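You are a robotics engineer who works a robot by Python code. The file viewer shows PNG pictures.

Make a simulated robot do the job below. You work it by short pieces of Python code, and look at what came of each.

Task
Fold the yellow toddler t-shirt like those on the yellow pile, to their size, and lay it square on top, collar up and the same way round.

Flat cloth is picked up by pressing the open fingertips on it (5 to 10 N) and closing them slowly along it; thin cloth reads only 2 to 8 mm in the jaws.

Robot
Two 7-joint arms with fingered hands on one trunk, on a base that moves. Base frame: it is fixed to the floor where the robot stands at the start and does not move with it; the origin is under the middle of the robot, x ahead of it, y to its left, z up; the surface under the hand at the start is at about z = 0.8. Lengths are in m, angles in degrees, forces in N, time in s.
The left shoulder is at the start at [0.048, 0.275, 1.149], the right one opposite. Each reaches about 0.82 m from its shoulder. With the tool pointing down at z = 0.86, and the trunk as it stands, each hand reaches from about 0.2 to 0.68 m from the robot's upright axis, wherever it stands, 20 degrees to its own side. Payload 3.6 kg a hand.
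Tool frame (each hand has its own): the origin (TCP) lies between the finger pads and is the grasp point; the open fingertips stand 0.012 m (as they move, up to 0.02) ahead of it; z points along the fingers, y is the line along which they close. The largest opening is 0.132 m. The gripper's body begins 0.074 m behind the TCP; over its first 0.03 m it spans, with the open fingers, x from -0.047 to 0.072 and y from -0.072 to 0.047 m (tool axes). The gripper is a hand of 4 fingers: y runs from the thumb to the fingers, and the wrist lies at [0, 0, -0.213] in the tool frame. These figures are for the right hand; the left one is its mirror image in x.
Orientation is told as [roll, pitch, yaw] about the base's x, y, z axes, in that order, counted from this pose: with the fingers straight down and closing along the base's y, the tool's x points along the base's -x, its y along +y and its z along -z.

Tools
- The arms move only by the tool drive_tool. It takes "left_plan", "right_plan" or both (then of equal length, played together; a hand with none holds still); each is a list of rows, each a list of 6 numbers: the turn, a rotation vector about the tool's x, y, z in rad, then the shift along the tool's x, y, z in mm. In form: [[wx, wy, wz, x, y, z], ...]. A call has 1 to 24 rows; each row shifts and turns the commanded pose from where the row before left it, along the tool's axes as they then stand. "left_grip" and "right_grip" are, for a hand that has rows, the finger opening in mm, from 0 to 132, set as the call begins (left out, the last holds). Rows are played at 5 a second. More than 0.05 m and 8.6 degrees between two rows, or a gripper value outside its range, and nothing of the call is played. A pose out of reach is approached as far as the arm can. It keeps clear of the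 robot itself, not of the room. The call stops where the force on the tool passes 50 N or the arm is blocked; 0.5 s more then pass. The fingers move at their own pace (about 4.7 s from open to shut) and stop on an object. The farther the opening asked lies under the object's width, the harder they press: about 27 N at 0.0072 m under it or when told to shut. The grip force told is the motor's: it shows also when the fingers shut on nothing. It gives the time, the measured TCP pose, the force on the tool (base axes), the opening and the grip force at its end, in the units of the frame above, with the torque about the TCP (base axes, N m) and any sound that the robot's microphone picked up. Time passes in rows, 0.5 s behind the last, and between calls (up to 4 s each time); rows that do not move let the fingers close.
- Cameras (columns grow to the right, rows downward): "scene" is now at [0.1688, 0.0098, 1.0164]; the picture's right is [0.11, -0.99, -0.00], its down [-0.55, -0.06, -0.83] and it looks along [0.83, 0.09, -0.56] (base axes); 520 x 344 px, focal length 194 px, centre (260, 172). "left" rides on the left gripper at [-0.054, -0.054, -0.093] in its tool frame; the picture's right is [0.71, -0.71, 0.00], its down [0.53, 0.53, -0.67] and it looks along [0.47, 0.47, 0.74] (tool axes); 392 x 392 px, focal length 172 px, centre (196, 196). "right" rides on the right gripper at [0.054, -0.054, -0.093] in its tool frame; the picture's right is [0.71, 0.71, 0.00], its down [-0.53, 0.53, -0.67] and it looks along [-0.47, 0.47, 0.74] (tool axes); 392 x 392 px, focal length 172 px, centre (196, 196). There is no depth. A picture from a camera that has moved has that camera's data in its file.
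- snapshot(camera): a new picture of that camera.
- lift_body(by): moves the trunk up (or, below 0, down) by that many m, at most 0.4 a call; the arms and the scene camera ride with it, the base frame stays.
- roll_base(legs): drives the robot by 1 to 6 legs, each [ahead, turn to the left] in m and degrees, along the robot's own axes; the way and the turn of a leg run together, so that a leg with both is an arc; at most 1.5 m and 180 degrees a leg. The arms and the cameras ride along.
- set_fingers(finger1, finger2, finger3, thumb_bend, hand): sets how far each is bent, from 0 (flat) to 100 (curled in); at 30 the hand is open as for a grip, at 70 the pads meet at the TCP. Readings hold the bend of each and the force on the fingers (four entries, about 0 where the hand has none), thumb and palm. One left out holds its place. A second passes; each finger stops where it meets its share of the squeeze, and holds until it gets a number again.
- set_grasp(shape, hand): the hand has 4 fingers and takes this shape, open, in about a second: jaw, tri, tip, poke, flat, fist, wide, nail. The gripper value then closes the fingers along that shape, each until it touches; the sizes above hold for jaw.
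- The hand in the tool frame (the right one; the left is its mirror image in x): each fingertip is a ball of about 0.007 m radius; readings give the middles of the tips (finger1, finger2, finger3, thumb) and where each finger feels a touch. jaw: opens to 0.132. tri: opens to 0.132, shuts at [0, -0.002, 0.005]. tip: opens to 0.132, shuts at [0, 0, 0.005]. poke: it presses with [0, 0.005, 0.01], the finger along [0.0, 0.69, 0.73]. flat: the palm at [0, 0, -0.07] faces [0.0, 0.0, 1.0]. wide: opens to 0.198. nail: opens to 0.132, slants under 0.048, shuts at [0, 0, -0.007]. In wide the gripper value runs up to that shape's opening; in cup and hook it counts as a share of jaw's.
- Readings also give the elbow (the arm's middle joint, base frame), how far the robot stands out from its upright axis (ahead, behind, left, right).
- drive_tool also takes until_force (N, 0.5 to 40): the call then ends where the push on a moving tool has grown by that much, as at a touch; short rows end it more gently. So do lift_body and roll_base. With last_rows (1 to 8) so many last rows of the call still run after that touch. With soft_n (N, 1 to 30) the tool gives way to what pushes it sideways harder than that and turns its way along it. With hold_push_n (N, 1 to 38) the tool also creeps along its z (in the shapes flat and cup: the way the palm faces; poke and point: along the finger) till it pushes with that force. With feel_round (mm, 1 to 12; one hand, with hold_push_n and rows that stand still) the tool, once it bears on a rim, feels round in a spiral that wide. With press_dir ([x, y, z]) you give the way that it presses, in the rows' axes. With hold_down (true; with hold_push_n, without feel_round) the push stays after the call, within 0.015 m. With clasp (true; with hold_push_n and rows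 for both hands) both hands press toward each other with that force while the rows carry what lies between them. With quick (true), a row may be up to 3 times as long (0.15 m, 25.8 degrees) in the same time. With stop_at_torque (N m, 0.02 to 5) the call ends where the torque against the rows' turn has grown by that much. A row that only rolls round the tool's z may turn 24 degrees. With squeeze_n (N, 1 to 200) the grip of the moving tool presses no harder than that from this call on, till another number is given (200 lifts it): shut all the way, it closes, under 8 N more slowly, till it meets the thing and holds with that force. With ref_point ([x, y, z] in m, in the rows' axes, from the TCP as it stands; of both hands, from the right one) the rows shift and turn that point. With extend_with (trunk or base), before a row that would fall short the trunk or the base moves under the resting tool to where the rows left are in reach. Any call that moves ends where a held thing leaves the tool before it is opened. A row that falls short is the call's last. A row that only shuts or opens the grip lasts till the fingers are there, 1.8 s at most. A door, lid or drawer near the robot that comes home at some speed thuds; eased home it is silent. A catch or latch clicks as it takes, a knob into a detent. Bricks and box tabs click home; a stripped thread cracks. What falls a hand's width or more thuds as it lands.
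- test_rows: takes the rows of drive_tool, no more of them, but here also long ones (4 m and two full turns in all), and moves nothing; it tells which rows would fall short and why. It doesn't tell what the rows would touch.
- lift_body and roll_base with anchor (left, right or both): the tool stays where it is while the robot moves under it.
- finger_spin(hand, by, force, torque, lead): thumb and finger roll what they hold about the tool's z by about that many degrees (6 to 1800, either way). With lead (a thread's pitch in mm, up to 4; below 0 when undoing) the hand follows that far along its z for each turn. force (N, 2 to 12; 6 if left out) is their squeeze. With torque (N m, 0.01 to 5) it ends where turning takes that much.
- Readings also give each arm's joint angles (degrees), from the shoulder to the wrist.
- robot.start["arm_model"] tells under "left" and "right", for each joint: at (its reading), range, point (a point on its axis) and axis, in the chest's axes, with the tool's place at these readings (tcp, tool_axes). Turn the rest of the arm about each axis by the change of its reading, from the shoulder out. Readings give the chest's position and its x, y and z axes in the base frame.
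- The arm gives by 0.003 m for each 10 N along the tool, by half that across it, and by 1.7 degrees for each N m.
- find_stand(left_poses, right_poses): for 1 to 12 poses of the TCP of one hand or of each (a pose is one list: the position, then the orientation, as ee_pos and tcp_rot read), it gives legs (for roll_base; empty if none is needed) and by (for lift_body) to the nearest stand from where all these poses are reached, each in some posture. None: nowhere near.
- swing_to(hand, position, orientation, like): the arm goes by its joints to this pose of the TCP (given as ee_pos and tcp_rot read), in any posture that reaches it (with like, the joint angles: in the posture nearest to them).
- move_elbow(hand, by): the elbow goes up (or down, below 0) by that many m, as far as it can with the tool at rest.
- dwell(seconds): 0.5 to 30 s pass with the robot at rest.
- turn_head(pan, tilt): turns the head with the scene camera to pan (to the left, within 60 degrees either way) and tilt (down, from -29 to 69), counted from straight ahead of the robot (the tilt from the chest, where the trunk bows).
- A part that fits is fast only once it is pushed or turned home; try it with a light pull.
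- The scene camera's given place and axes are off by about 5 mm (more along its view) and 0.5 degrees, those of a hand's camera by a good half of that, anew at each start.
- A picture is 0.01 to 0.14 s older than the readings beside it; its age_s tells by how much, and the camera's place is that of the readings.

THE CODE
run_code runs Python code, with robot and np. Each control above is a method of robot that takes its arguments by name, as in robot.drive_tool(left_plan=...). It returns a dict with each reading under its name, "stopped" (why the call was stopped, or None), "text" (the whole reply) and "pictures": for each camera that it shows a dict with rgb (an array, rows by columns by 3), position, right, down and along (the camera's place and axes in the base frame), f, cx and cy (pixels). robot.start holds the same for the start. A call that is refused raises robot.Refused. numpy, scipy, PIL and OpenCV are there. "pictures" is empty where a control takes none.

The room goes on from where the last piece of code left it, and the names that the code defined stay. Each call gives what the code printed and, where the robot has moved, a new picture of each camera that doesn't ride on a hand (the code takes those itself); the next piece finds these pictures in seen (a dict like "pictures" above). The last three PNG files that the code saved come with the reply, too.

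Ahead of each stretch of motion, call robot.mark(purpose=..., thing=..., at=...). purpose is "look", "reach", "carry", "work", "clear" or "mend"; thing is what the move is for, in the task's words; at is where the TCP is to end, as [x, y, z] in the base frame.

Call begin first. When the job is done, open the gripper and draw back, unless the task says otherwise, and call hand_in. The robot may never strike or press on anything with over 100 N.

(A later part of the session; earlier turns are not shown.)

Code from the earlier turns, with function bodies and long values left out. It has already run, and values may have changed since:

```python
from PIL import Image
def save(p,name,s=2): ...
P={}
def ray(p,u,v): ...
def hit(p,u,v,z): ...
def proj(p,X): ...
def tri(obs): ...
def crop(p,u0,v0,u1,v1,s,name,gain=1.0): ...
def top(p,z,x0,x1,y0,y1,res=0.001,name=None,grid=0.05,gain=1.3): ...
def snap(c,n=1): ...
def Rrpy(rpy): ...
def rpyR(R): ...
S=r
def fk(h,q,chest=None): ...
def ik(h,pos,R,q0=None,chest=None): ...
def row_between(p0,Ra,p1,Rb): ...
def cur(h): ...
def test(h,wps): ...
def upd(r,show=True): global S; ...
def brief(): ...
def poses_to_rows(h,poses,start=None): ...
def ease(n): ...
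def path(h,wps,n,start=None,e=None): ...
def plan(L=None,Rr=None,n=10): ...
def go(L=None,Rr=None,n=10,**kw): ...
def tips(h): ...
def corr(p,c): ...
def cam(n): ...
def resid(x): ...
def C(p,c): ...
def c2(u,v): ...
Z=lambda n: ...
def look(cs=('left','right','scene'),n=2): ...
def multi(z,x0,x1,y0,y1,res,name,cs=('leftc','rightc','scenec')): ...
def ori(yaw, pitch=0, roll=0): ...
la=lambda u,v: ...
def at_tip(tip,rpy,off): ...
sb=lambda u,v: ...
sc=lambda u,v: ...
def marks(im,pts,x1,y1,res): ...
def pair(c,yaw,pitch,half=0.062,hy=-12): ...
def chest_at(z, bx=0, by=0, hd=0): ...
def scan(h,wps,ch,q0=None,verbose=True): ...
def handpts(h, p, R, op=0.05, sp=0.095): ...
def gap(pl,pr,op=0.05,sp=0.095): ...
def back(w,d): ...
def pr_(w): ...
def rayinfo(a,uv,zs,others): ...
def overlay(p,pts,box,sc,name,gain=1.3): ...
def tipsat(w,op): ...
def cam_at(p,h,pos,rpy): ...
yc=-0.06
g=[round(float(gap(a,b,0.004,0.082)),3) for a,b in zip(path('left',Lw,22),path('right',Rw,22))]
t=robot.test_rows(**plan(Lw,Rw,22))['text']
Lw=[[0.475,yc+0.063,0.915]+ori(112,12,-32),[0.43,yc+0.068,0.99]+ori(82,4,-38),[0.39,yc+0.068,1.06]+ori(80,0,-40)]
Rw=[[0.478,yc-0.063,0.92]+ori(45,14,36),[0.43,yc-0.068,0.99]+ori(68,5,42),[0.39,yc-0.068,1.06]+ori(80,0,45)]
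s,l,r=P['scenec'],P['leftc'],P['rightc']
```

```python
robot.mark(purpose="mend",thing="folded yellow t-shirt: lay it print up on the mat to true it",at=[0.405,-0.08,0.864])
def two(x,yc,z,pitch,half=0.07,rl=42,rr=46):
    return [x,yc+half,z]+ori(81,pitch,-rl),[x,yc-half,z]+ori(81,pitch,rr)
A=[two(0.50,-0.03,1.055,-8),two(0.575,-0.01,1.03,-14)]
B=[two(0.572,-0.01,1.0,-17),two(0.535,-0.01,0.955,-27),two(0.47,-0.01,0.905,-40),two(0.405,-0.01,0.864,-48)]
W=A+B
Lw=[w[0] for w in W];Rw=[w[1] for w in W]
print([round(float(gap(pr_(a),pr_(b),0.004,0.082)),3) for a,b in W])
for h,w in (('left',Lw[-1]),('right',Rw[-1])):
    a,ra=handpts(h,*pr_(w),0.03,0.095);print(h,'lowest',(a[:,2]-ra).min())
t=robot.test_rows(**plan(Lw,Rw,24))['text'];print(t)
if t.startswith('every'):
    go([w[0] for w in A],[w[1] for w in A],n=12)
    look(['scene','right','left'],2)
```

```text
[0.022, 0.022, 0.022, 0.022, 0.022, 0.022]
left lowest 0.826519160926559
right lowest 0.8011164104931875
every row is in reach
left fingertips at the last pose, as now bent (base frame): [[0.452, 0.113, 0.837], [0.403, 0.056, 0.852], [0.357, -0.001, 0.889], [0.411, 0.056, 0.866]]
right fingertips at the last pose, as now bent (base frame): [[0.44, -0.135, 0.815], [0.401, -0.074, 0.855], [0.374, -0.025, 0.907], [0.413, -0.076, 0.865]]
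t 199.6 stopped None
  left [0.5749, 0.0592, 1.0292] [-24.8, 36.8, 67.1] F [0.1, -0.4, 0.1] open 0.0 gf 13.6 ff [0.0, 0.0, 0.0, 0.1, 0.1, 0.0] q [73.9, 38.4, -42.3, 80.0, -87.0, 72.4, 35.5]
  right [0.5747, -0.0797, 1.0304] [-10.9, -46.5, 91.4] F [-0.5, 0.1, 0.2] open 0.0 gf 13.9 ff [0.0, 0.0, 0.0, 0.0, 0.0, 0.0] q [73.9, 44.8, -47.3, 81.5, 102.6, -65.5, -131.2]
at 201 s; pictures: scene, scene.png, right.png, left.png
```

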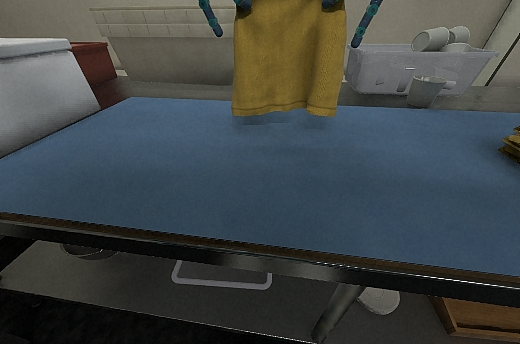

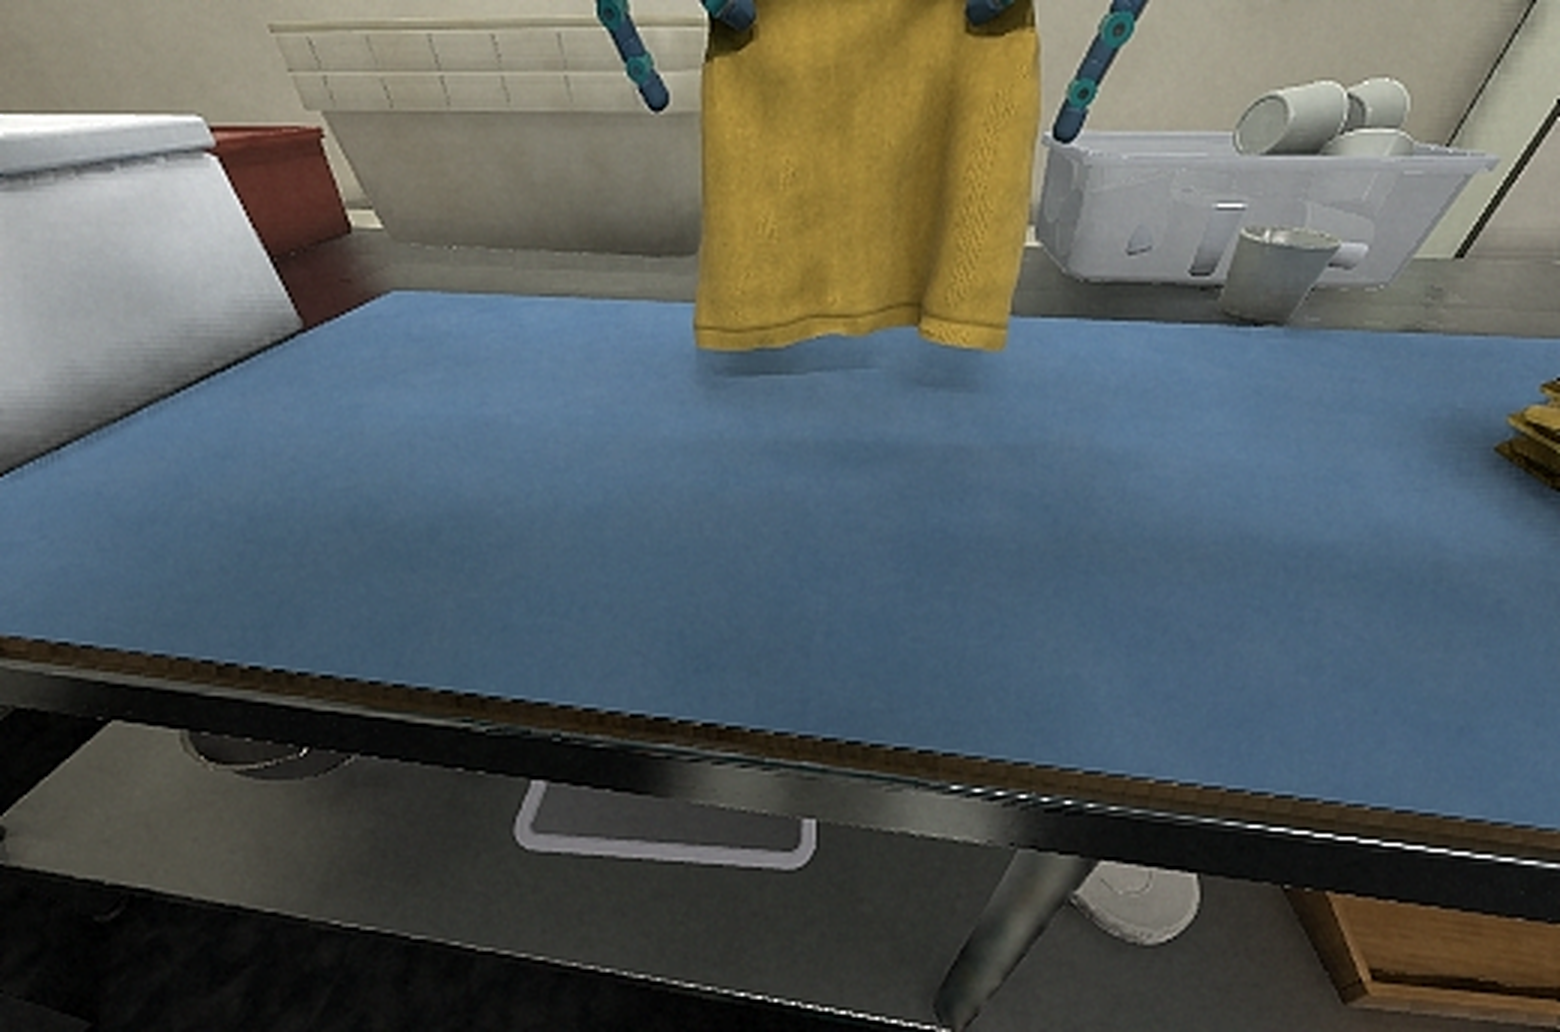

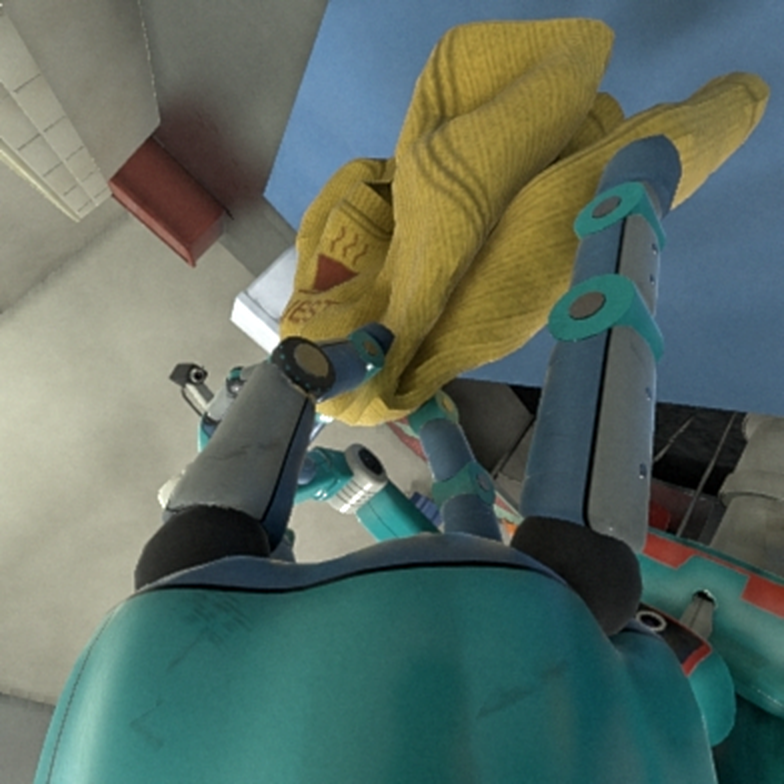

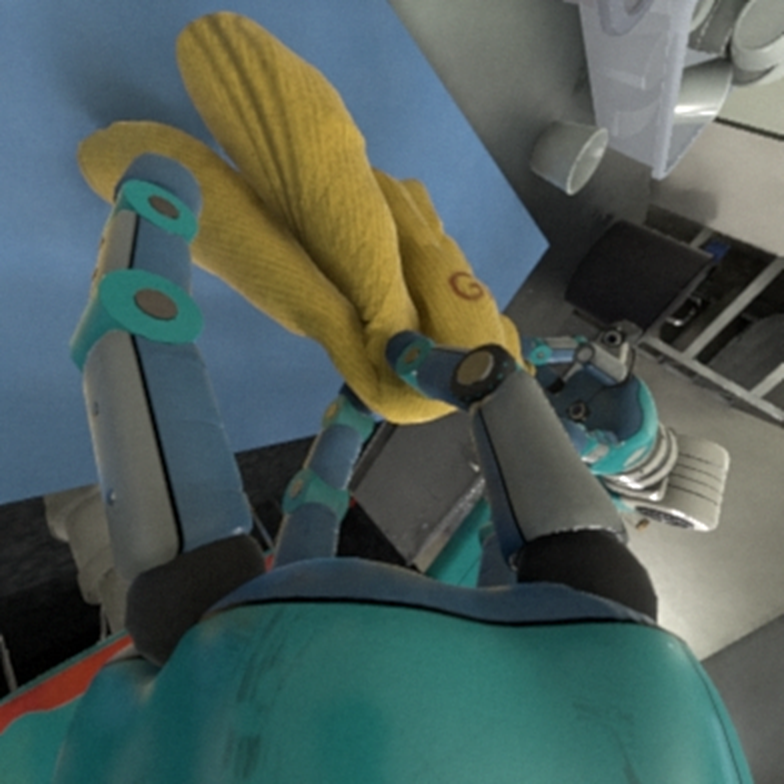

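```python
def two(x,yc,z,pitch,half=0.07,rl=42,rr=46,yl=81,yr=81):
    return [x,yc+half,z]+ori(yl,pitch,-rl),[x,yc-half,z]+ori(yr,pitch,rr)
B=[two(0.562,-0.01,1.0,-19),two(0.52,-0.01,0.955,-30),two(0.455,-0.01,0.905,-42,rl=39,rr=40,yr=83),two(0.392,-0.01,0.862,-48,rl=36,rr=34,yl=79,yr=85)]
Lw=[w[0] for w in B];Rw=[w[1] for w in B]
print([round(float(gap(pr_(a),pr_(b),0.004,0.082)),3) for a,b in B],gap(pr_(Lw[-1]),pr_(Rw[-1]),0.03,0.095))
lo=[]
for h,w in (('left',Lw[-1]),('right',Rw[-1])):
    a,ra=handpts(h,*pr_(w),0.03,0.095);lo.append((a[:,2]-ra).min())
print(lo)
t=robot.test_rows(**plan(Lw,Rw,16))['text'];print(t)
if t.startswith('every') and min(lo)>0.81:
    go(Lw,Rw,n=16)
    look(['scene','right','left'],2)
```

```text
[0.022, 0.022, 0.013, 0.008] 0.007504201543196589
[np.float64(0.8325000652497271), np.float64(0.8142094065648944)]
every row is in reach
left fingertips at the last pose, as now bent (base frame): [[0.437, 0.117, 0.841], [0.391, 0.056, 0.85], [0.348, -0.007, 0.881], [0.399, 0.055, 0.864]]
right fingertips at the last pose, as now bent (base frame): [[0.423, -0.147, 0.824], [0.39, -0.076, 0.851], [0.367, -0.016, 0.892], [0.401, -0.077, 0.862]]
t 204.2 stopped None
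  left [0.3922, 0.0597, 0.8619] [-56.2, 14.5, 55.0] F [0.5, -0.7, -0.7] open 0.0 gf 14.2 ff [0.1, 0.0, 0.0, 0.0, 0.0, 0.1] q [27.4, 39.4, -50.0, 135.7, -163.4, 61.8, 52.6]
  right [0.392, -0.0804, 0.8613] [-52.0, -26.1, 113.7] F [-0.5, 0.5, 0.9] open 0.0 gf 14.1 ff [0.0, 0.1, 0.0, 0.0, 0.1, 0.0] q [34.9, 48.7, -58.1, 137.7, 14.1, -59.2, -99.6]
at 205 s; pictures: scene, scene.png, right.png, left.png
```

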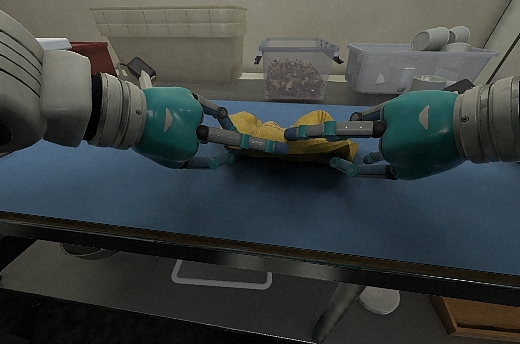

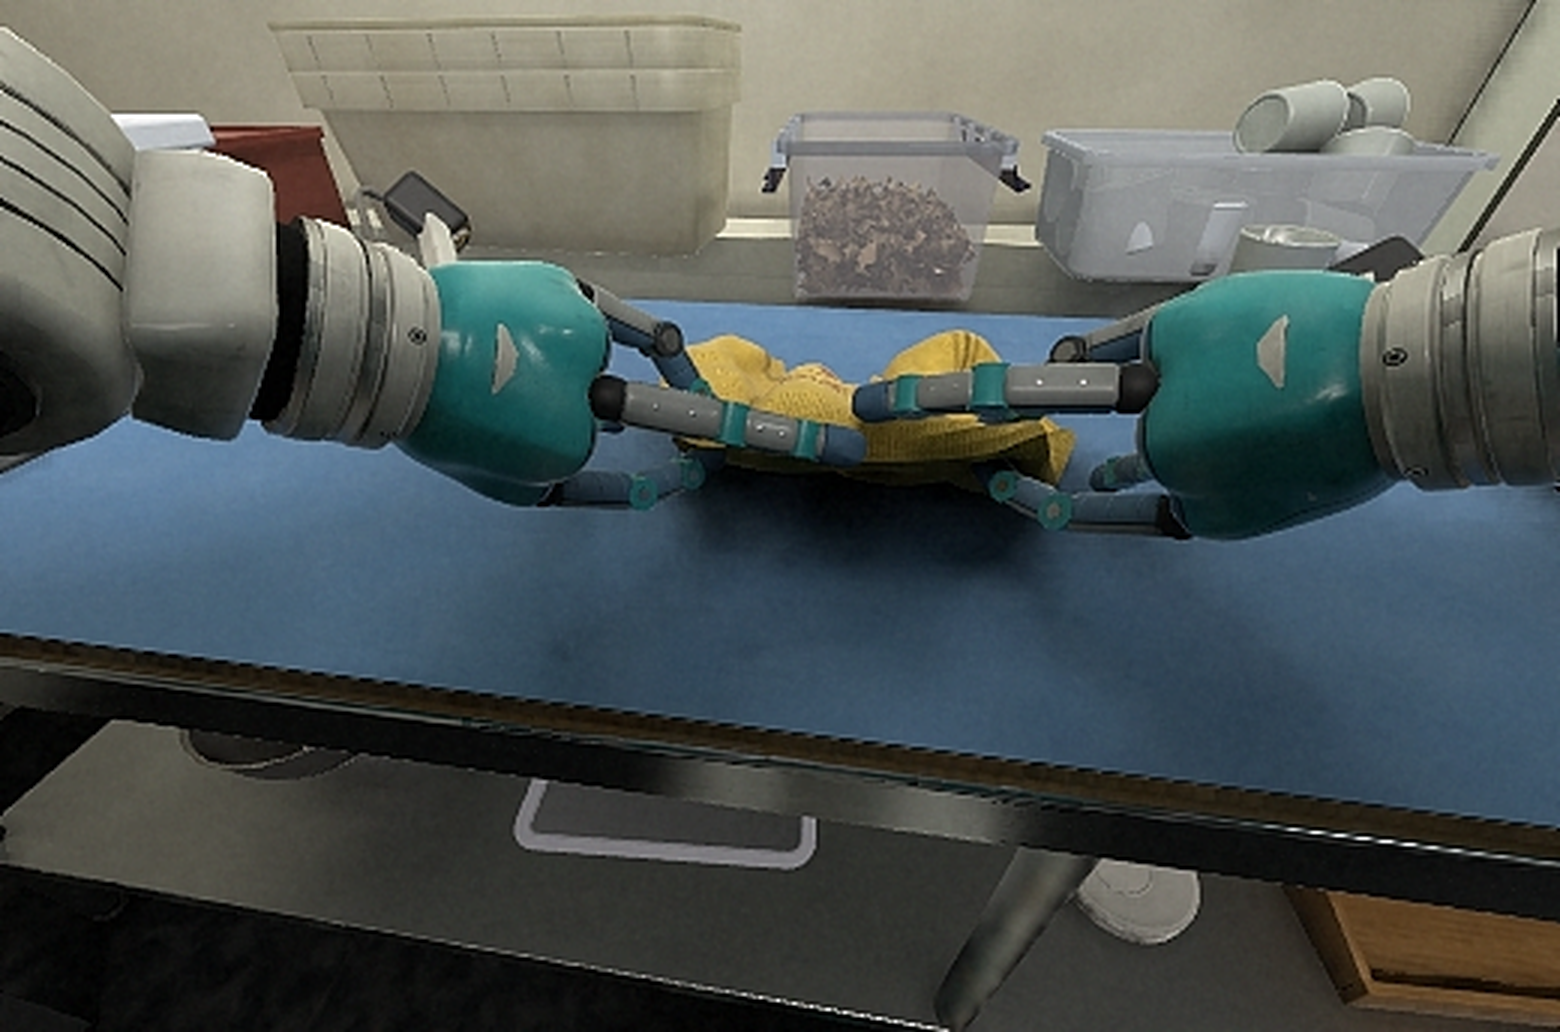

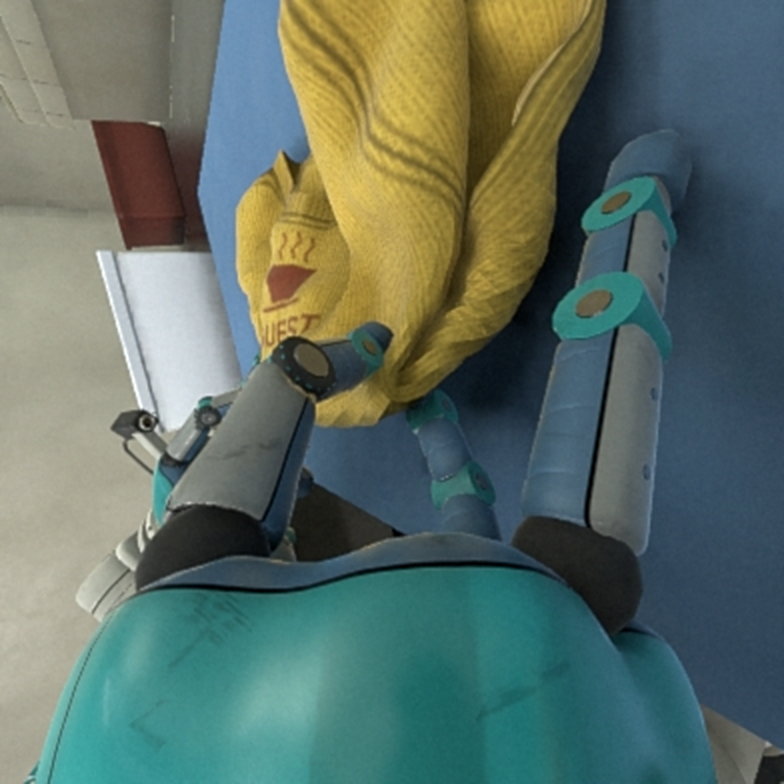

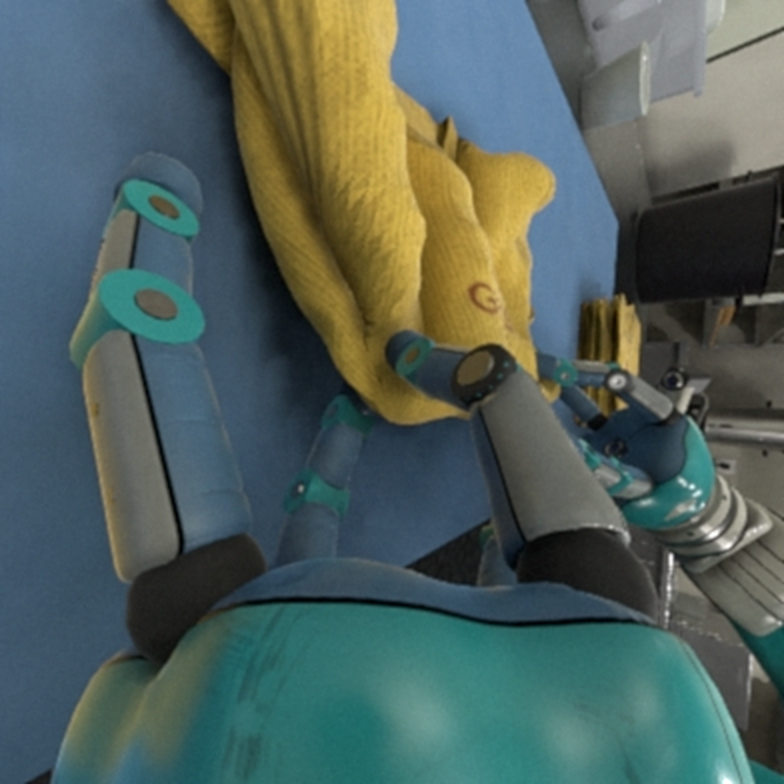

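```python
robot.mark(purpose="mend",thing="folded yellow t-shirt: side flaps",at=[0.49,-0.15,0.98])
wl=list(cur('left')[0])+list(S['left_tcp_rot']);wr=list(cur('right')[0])+list(S['right_tcp_rot'])
Lw=[back(wl,0.045),[0.42,0.125,0.945]+ori(115,-28,-30),[0.48,0.125,0.985]+ori(160,-8,-22)]
Rw=[back(wr,0.045),[0.42,-0.145,0.945]+ori(60,-28,30),[0.48,-0.145,0.985]+ori(20,-8,22)]
print(min(gap(a,b,0.04,0.095) for a,b in zip(path('left',Lw,22),path('right',Rw,22))))
t=robot.test_rows(**plan(Lw,Rw,22))['text'];print(t)
if t.startswith('every'):
    upd(robot.drive_tool(left_plan=Z(3),right_plan=Z(3),left_grip=30,right_grip=30))
    go(Lw,Rw,n=22)
    look(['scene','right','left'],3)
```

```text
0.007812101970890885
left hand would fall short: row 5, 6 (row 5: the arm would meet the robot's body; short by 0.005 m and 3.0 degrees; another posture of the arm reaches the last pose; with extend_with the robot looks for a place from which the rows are in reach)
right hand would fall short: row 3, 4 (row 3: joint 4 at its end (1 is at the shoulder); short by 0.004 m and 0.0 degrees; another posture of the arm reaches the last pose; with extend_with the robot looks for a place from which the rows are in reach)
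left fingertips at the last pose, as now bent (base frame): [[0.411, 0.147, 0.962], [0.476, 0.113, 0.981], [0.555, 0.098, 1.006], [0.482, 0.128, 0.978]]
right fingertips at the last pose, as now bent (base frame): [[0.404, -0.171, 0.963], [0.477, -0.136, 0.981], [0.549, -0.12, 1.001], [0.483, -0.149, 0.976]]
at 205 s; pictures: scene
```

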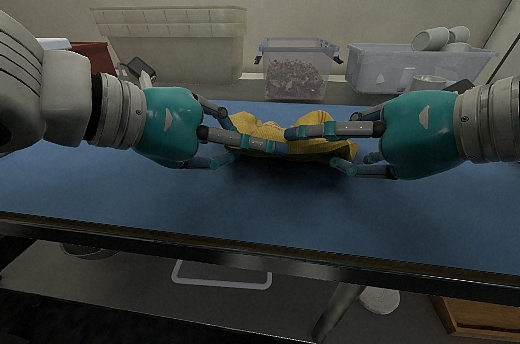

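```python
Lw=[[0.392,0.105,0.872]+ori(82,-42,-36),[0.425,0.135,0.945]+ori(115,-22,-28),[0.48,0.125,0.985]+ori(160,-8,-22)]
Rw=[[0.392,-0.125,0.872]+ori(83,-42,34),[0.425,-0.155,0.945]+ori(60,-22,28),[0.48,-0.145,0.985]+ori(20,-8,22)]
pl_,pr2=path('left',Lw,22),path('right',Rw,22)
print(min(gap(a,b,0.03,0.095) for a,b in zip(pl_,pr2)),min((lambda a:(a[0][:,2]-a[1]).min())(handpts('right',*b,0.03,0.095)) for b in pr2))
t=robot.test_rows(**plan(Lw,Rw,22))['text'];print(t)
if t.startswith('every'):
    upd(robot.drive_tool(left_plan=Z(3),right_plan=Z(3),left_grip=30,right_grip=30))
    go(Lw,Rw,n=22)
    look(['scene','right','left'],3)
```

```text
0.01078219878799007 0.8137607635539621
every row is in reach
left fingertips at the last pose, as now bent (base frame): [[0.411, 0.147, 0.962], [0.477, 0.113, 0.981], [0.555, 0.098, 1.006], [0.482, 0.128, 0.978]]
right fingertips at the last pose, as now bent (base frame): [[0.404, -0.171, 0.963], [0.477, -0.135, 0.981], [0.549, -0.12, 1.001], [0.483, -0.149, 0.977]]
t 206.2 stopped None
  left [0.3921, 0.0598, 0.8626] [-56.5, 14.2, 54.9] F [0.3, -0.4, -0.7] open 0.0316 gf 0.1 ff [0.0, 0.0, 0.0, 0.0, 0.0, 0.0] q [27.3, 39.4, -50.1, 135.8, -164.0, 61.8, 52.5]
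  right [0.392, -0.0806, 0.8612] [-52.0, -26.1, 113.7] F [-0.4, 0.3, 1.1] open 0.0328 gf 0.0 ff [0.1, 0.0, 0.0, 0.1, 0.1, 0.0] q [34.9, 48.8, -58.1, 137.7, 14.2, -59.1, -99.7]
t 211.1 stopped None
  left [0.4804, 0.125, 0.9841] [18.3, 15.0, 160.8] F [0.4, -0.6, -0.2] open 0.0312 gf 0.1 ff [0.0, 0.0, 0.0, 0.0, 0.0, 0.0] q [62.4, 40.0, -32.0, 104.0, -100.9, 98.3, 132.7]
  right [0.4793, -0.1448, 0.9856] [18.3, -14.8, 18.8] F [-0.2, -0.1, 0.3] open 0.0328 gf 0.2 ff [0.1, 0.0, 0.1, 0.1, 0.0, 0.0] q [68.0, 51.3, -43.3, 105.4, 88.5, -86.9, -47.2]
at 211 s; pictures: scene, scene.png, right.png, left.png
```

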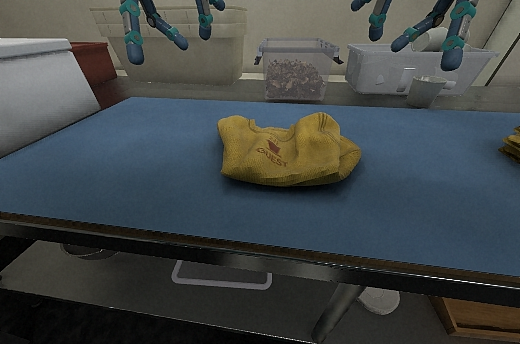

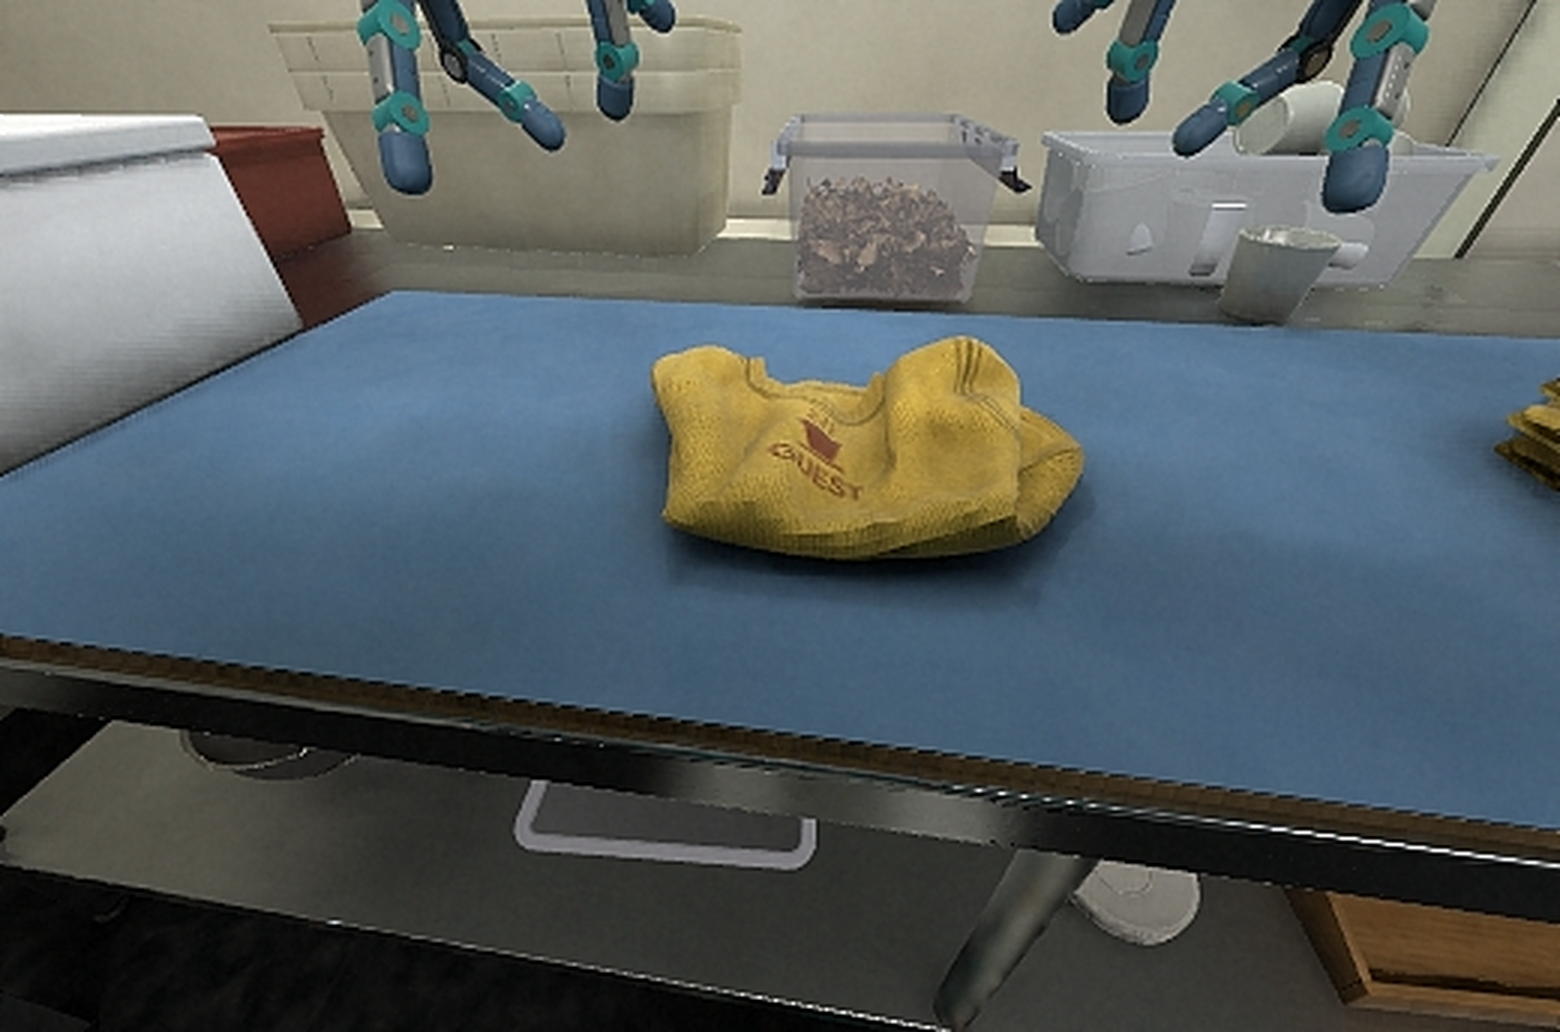

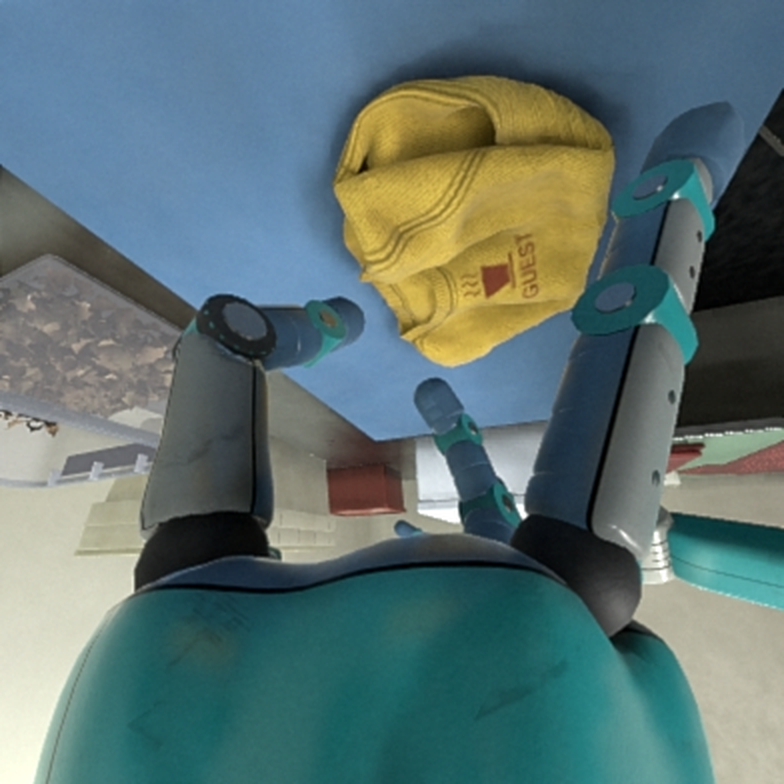

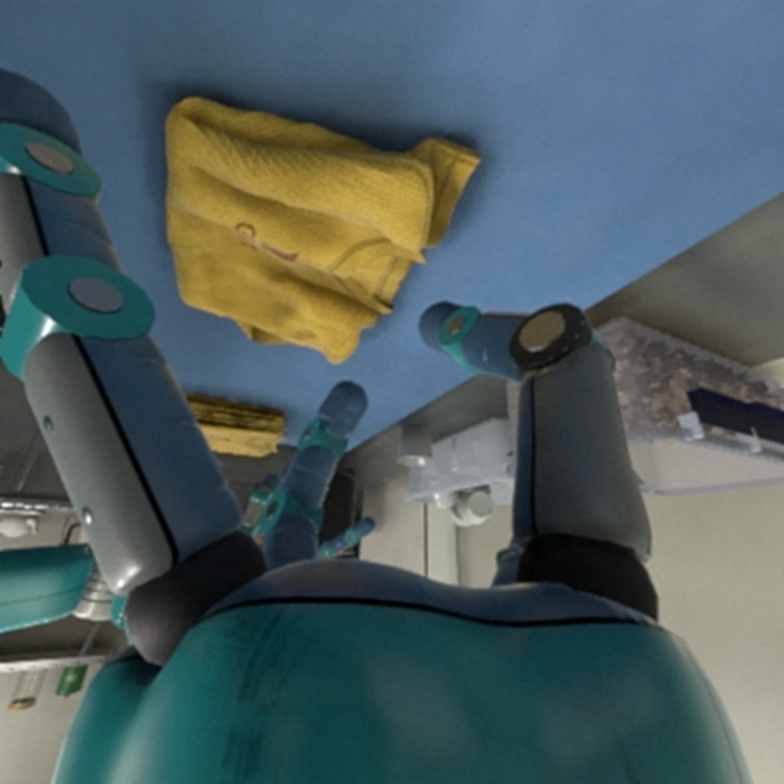

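```python
s,l,r=P['scenec'],P['leftc'],P['rightc']
crop(l,70,35,255,195,6,'b.png',1.6);crop(r,155,25,320,195,6,'c.png',1.35)
a=top(l,0.83,0.34,0.64,-0.18,0.15,0.0006,None);b=top(r,0.83,0.34,0.64,-0.18,0.15,0.0006,None)
Image.fromarray(np.hstack([a,b])).save('a.png')
```

```text
at 211 s; pictures: b.png, c.png, a.png
```

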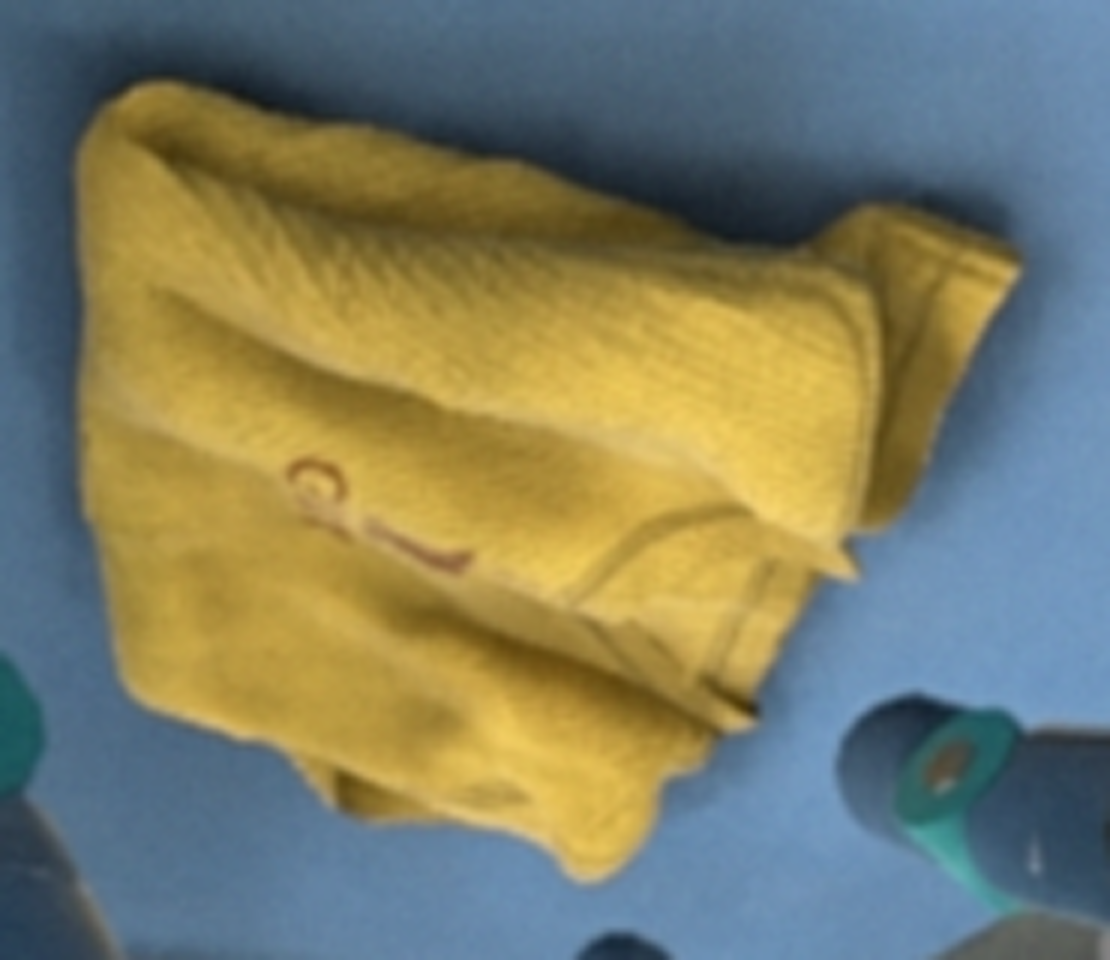

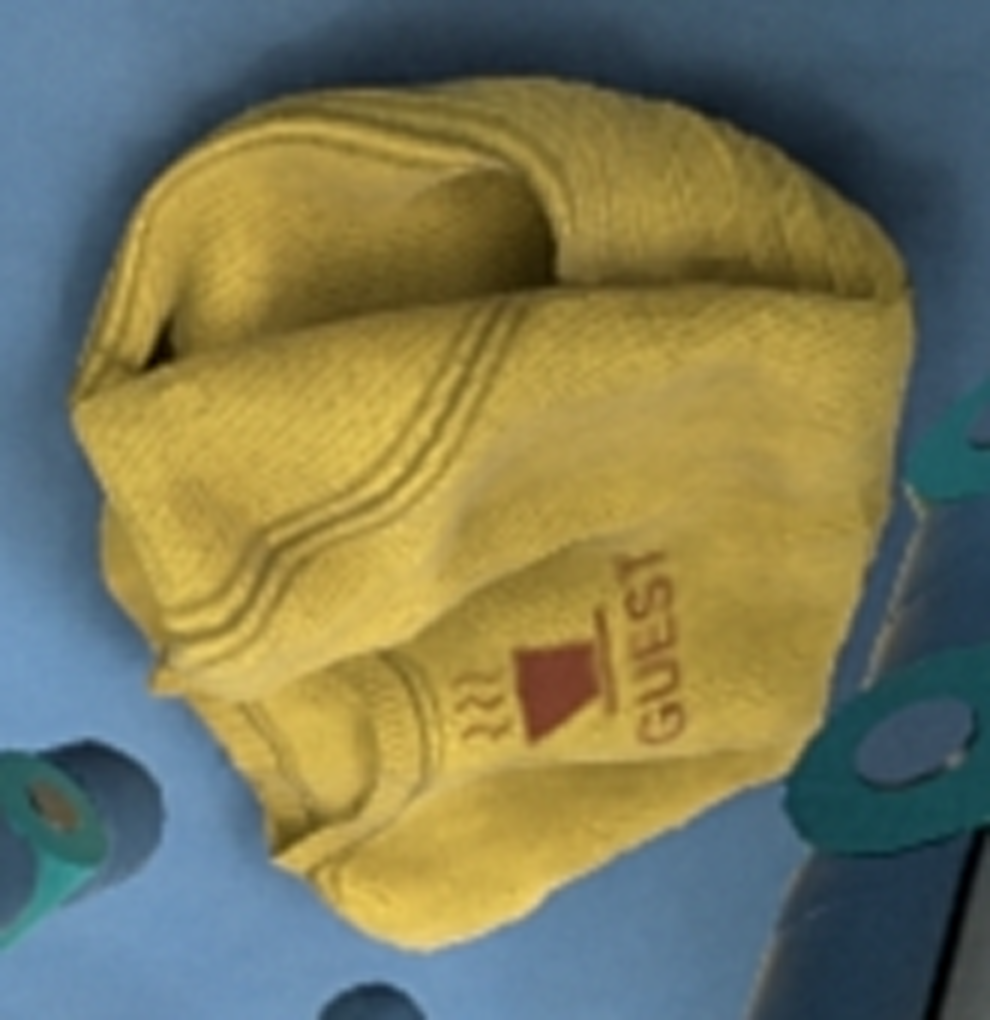

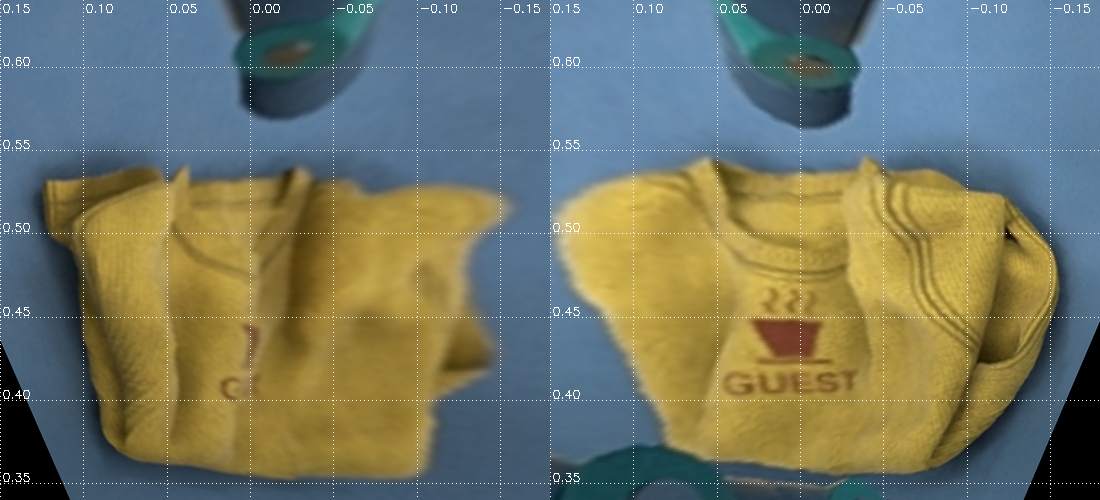

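```python
crop(s,205,100,375,195,7,'a.png',1.8)
def epi(a,uv,others,zs):
    for z in zs:
        w=hit(a,*uv,z);print('  ',np.round(w,3),[np.round(proj(o,w),1).tolist() for o in others])
for nm,uv in {'wall near':(247.5,63.3),'wall top1':(236,48),'wall outer':(205,43.3),'wall far':(178,62),'wall end':(169,90),'R shoulder tip':(168,93)}.items():
    print(nm);epi(r,uv,[s,l],[0.82,0.835,0.85,0.865,0.88])
print('L corner');epi(l,(240,79.7),[s,r],[0.815,0.825,0.835,0.85])
print('L seam');epi(l,(216.7,69.2),[s,r],[0.815,0.825,0.835,0.85])
print('collar tips',tri([(l,213,131),(r,200.5,168.5),(s,254,119.5)]),tri([(l,196,155),(r,180.5,140),(s,291,125)]))
```

```text
wall near
   [ 0.421 -0.11   0.82 ] [[342.9, 163.8], [129.0, 158.5]]
   [ 0.422 -0.119  0.835] [[350.9, 156.0], [127.9, 166.8]]
   [ 0.423 -0.128  0.85 ] [[359.5, 147.7], [126.8, 175.0]]
   [ 0.424 -0.137  0.865] [[368.5, 138.9], [125.7, 183.2]]
   [ 0.425 -0.146  0.88 ] [[378.2, 129.5], [124.6, 191.3]]
wall top1
   [ 0.431 -0.13   0.82 ] [[353.8, 160.9], [132.9, 164.8]]
   [ 0.431 -0.138  0.835] [[361.3, 153.4], [131.6, 172.2]]
   [ 0.432 -0.145  0.85 ] [[369.2, 145.3], [130.3, 179.7]]
   [ 0.432 -0.153  0.865] [[377.7, 136.8], [128.9, 187.1]]
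   [ 0.432 -0.16   0.88 ] [[386.7, 127.6], [127.6, 194.6]]
wall outer
   [ 0.46  -0.148  0.82 ] [[358.7, 151.8], [145.4, 171.8]]
   [ 0.459 -0.154  0.835] [[365.5, 145.0], [143.4, 178.4]]
   [ 0.457 -0.16   0.85 ] [[372.8, 137.8], [141.3, 185.0]]
   [ 0.456 -0.167  0.865] [[380.6, 130.0], [139.2, 191.7]]
   [ 0.454 -0.173  0.88 ] [[389.0, 121.7], [137.1, 198.4]]
wall far
   [ 0.495 -0.143  0.82 ] [[350.5, 142.0], [160.3, 174.4]]
   [ 0.491 -0.15   0.835] [[357.2, 136.1], [157.4, 180.7]]
   [ 0.487 -0.157  0.85 ] [[364.3, 129.7], [154.4, 187.0]]
   [ 0.483 -0.163  0.865] [[371.9, 122.8], [151.4, 193.5]]
   [ 0.479 -0.17   0.88 ] [[380.2, 115.3], [148.4, 200.0]]
wall end
   [ 0.521 -0.119  0.82 ] [[334.5, 135.2], [173.7, 172.0]]
   [ 0.516 -0.127  0.835] [[341.2, 129.8], [169.9, 178.7]]
   [ 0.51  -0.136  0.85 ] [[348.5, 123.9], [165.9, 185.3]]
   [ 0.504 -0.144  0.865] [[356.4, 117.6], [162.0, 192.0]]
   [ 0.499 -0.152  0.88 ] [[365.0, 110.8], [158.1, 198.8]]
R shoulder tip
   [ 0.525 -0.116  0.82 ] [[332.6, 134.4], [175.5, 171.7]]
   [ 0.519 -0.124  0.835] [[339.4, 129.0], [171.5, 178.4]]
   [ 0.513 -0.133  0.85 ] [[346.7, 123.2], [167.4, 185.1]]
   [ 0.507 -0.142  0.865] [[354.6, 117.0], [163.4, 191.8]]
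   [ 0.501 -0.15   0.88 ] [[363.2, 110.2], [159.3, 198.6]]
L corner
   [0.538 0.115 0.815] [[223.1, 130.5], [211.6, 175.0]]
   [0.534 0.12  0.825] [[220.0, 127.1], [214.1, 179.0]]
   [0.529 0.124 0.835] [[216.6, 123.5], [216.6, 182.9]]
   [0.523 0.131 0.85 ] [[211.4, 117.8], [220.4, 188.9]]
L seam
   [0.505 0.114 0.815] [[220.3, 137.6], [224.1, 171.8]]
   [0.503 0.118 0.825] [[217.0, 133.8], [226.1, 176.0]]
   [0.5   0.123 0.835] [[213.6, 129.8], [228.2, 180.2]]
   [0.495 0.13  0.85 ] [[208.1, 123.5], [231.3, 186.5]]
collar tips (array([0.539338  , 0.04575496, 0.83871896]), [array([1.5, 1.4]), array([1.1, 0.5]), array([0.5, 1.3])]) (array([ 0.54524765, -0.03364596,  0.8258291 ]), [array([1.6, 1.1]), array([1.6, 0.7]), array([0.8, 1.3])])
at 211 s; pictures: a.png
```

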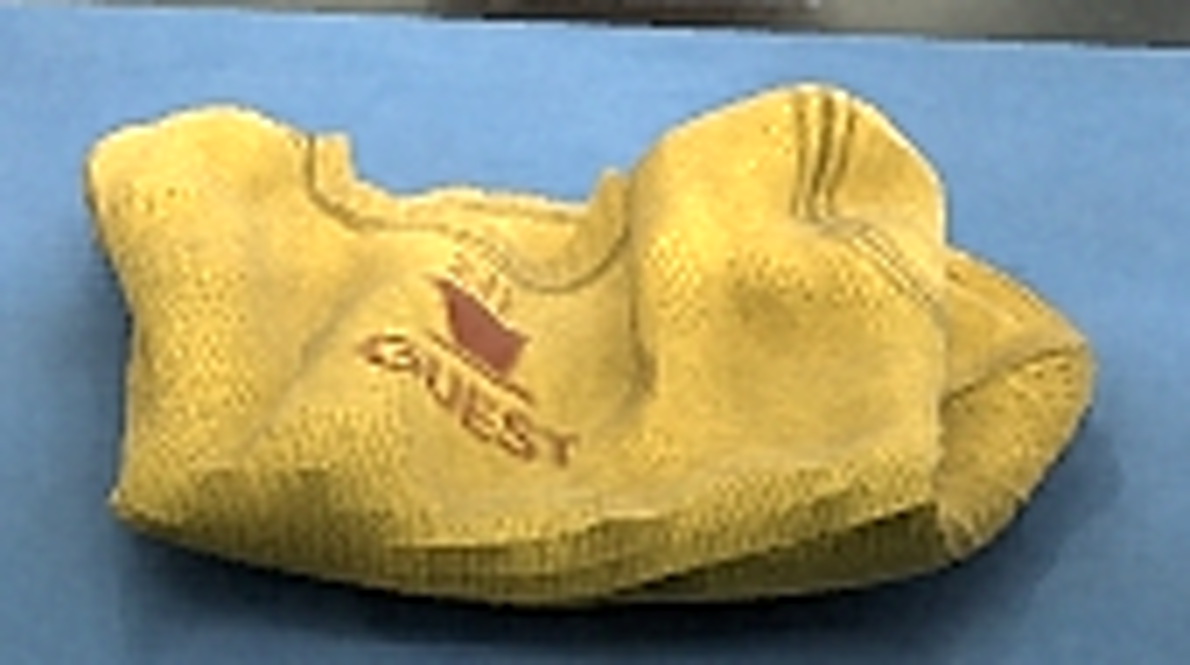

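```python
robot.mark(purpose="mend",thing="yellow t-shirt: hem corners, to open the half fold",at=[0.54,-0.10,0.82])
Lw=[[0.53,0.125,0.96]+ori(120,0,-12),[0.565,0.11,0.915]+ori(85,3,-5)]
Rw=[[0.53,-0.14,0.96]+ori(50,0,12),[0.565,-0.125,0.915]+ori(80,3,5)]
print(min(gap(a,b,0.03,0.095) for a,b in zip(path('left',Lw,16),path('right',Rw,16))))
t=robot.test_rows(**plan(Lw,Rw,16))['text'];print(t[:200])
if t.startswith('every'):
    go(Lw,Rw,n=16)
    look(['scene','right','left'],3)
```

```text
0.03636642453376074
every row is in reach
left fingertips at the last pose, as now bent (base frame): [[0.573, 0.206, 0.915], [0.542, 0.112, 0.911], [0.557, 0.016, 0.933], [0.586, 0.108, 0.909]]
right fingertips at the l
t 214.7 stopped None
  left [0.5648, 0.1101, 0.9147] [2.7, 4.9, 85.4] F [-0.5, 0.0, -0.1] open 0.0312 gf 0.1 ff [0.0, 0.0, 0.0, 0.0, 0.1, 0.0] q [80.0, 26.4, -54.3, 61.0, -100.7, 98.5, 42.5]
  right [0.5652, -0.1258, 0.9149] [3.7, -4.2, 79.9] F [0.0, -0.1, 0.1] open 0.0328 gf 0.1 ff [0.1, 0.0, 0.1, 0.0, 0.0, 0.0] q [80.8, 30.0, -58.2, 63.0, 83.3, -96.1, -123.0]
at 215 s; pictures: scene, scene.png, right.png, left.png
```

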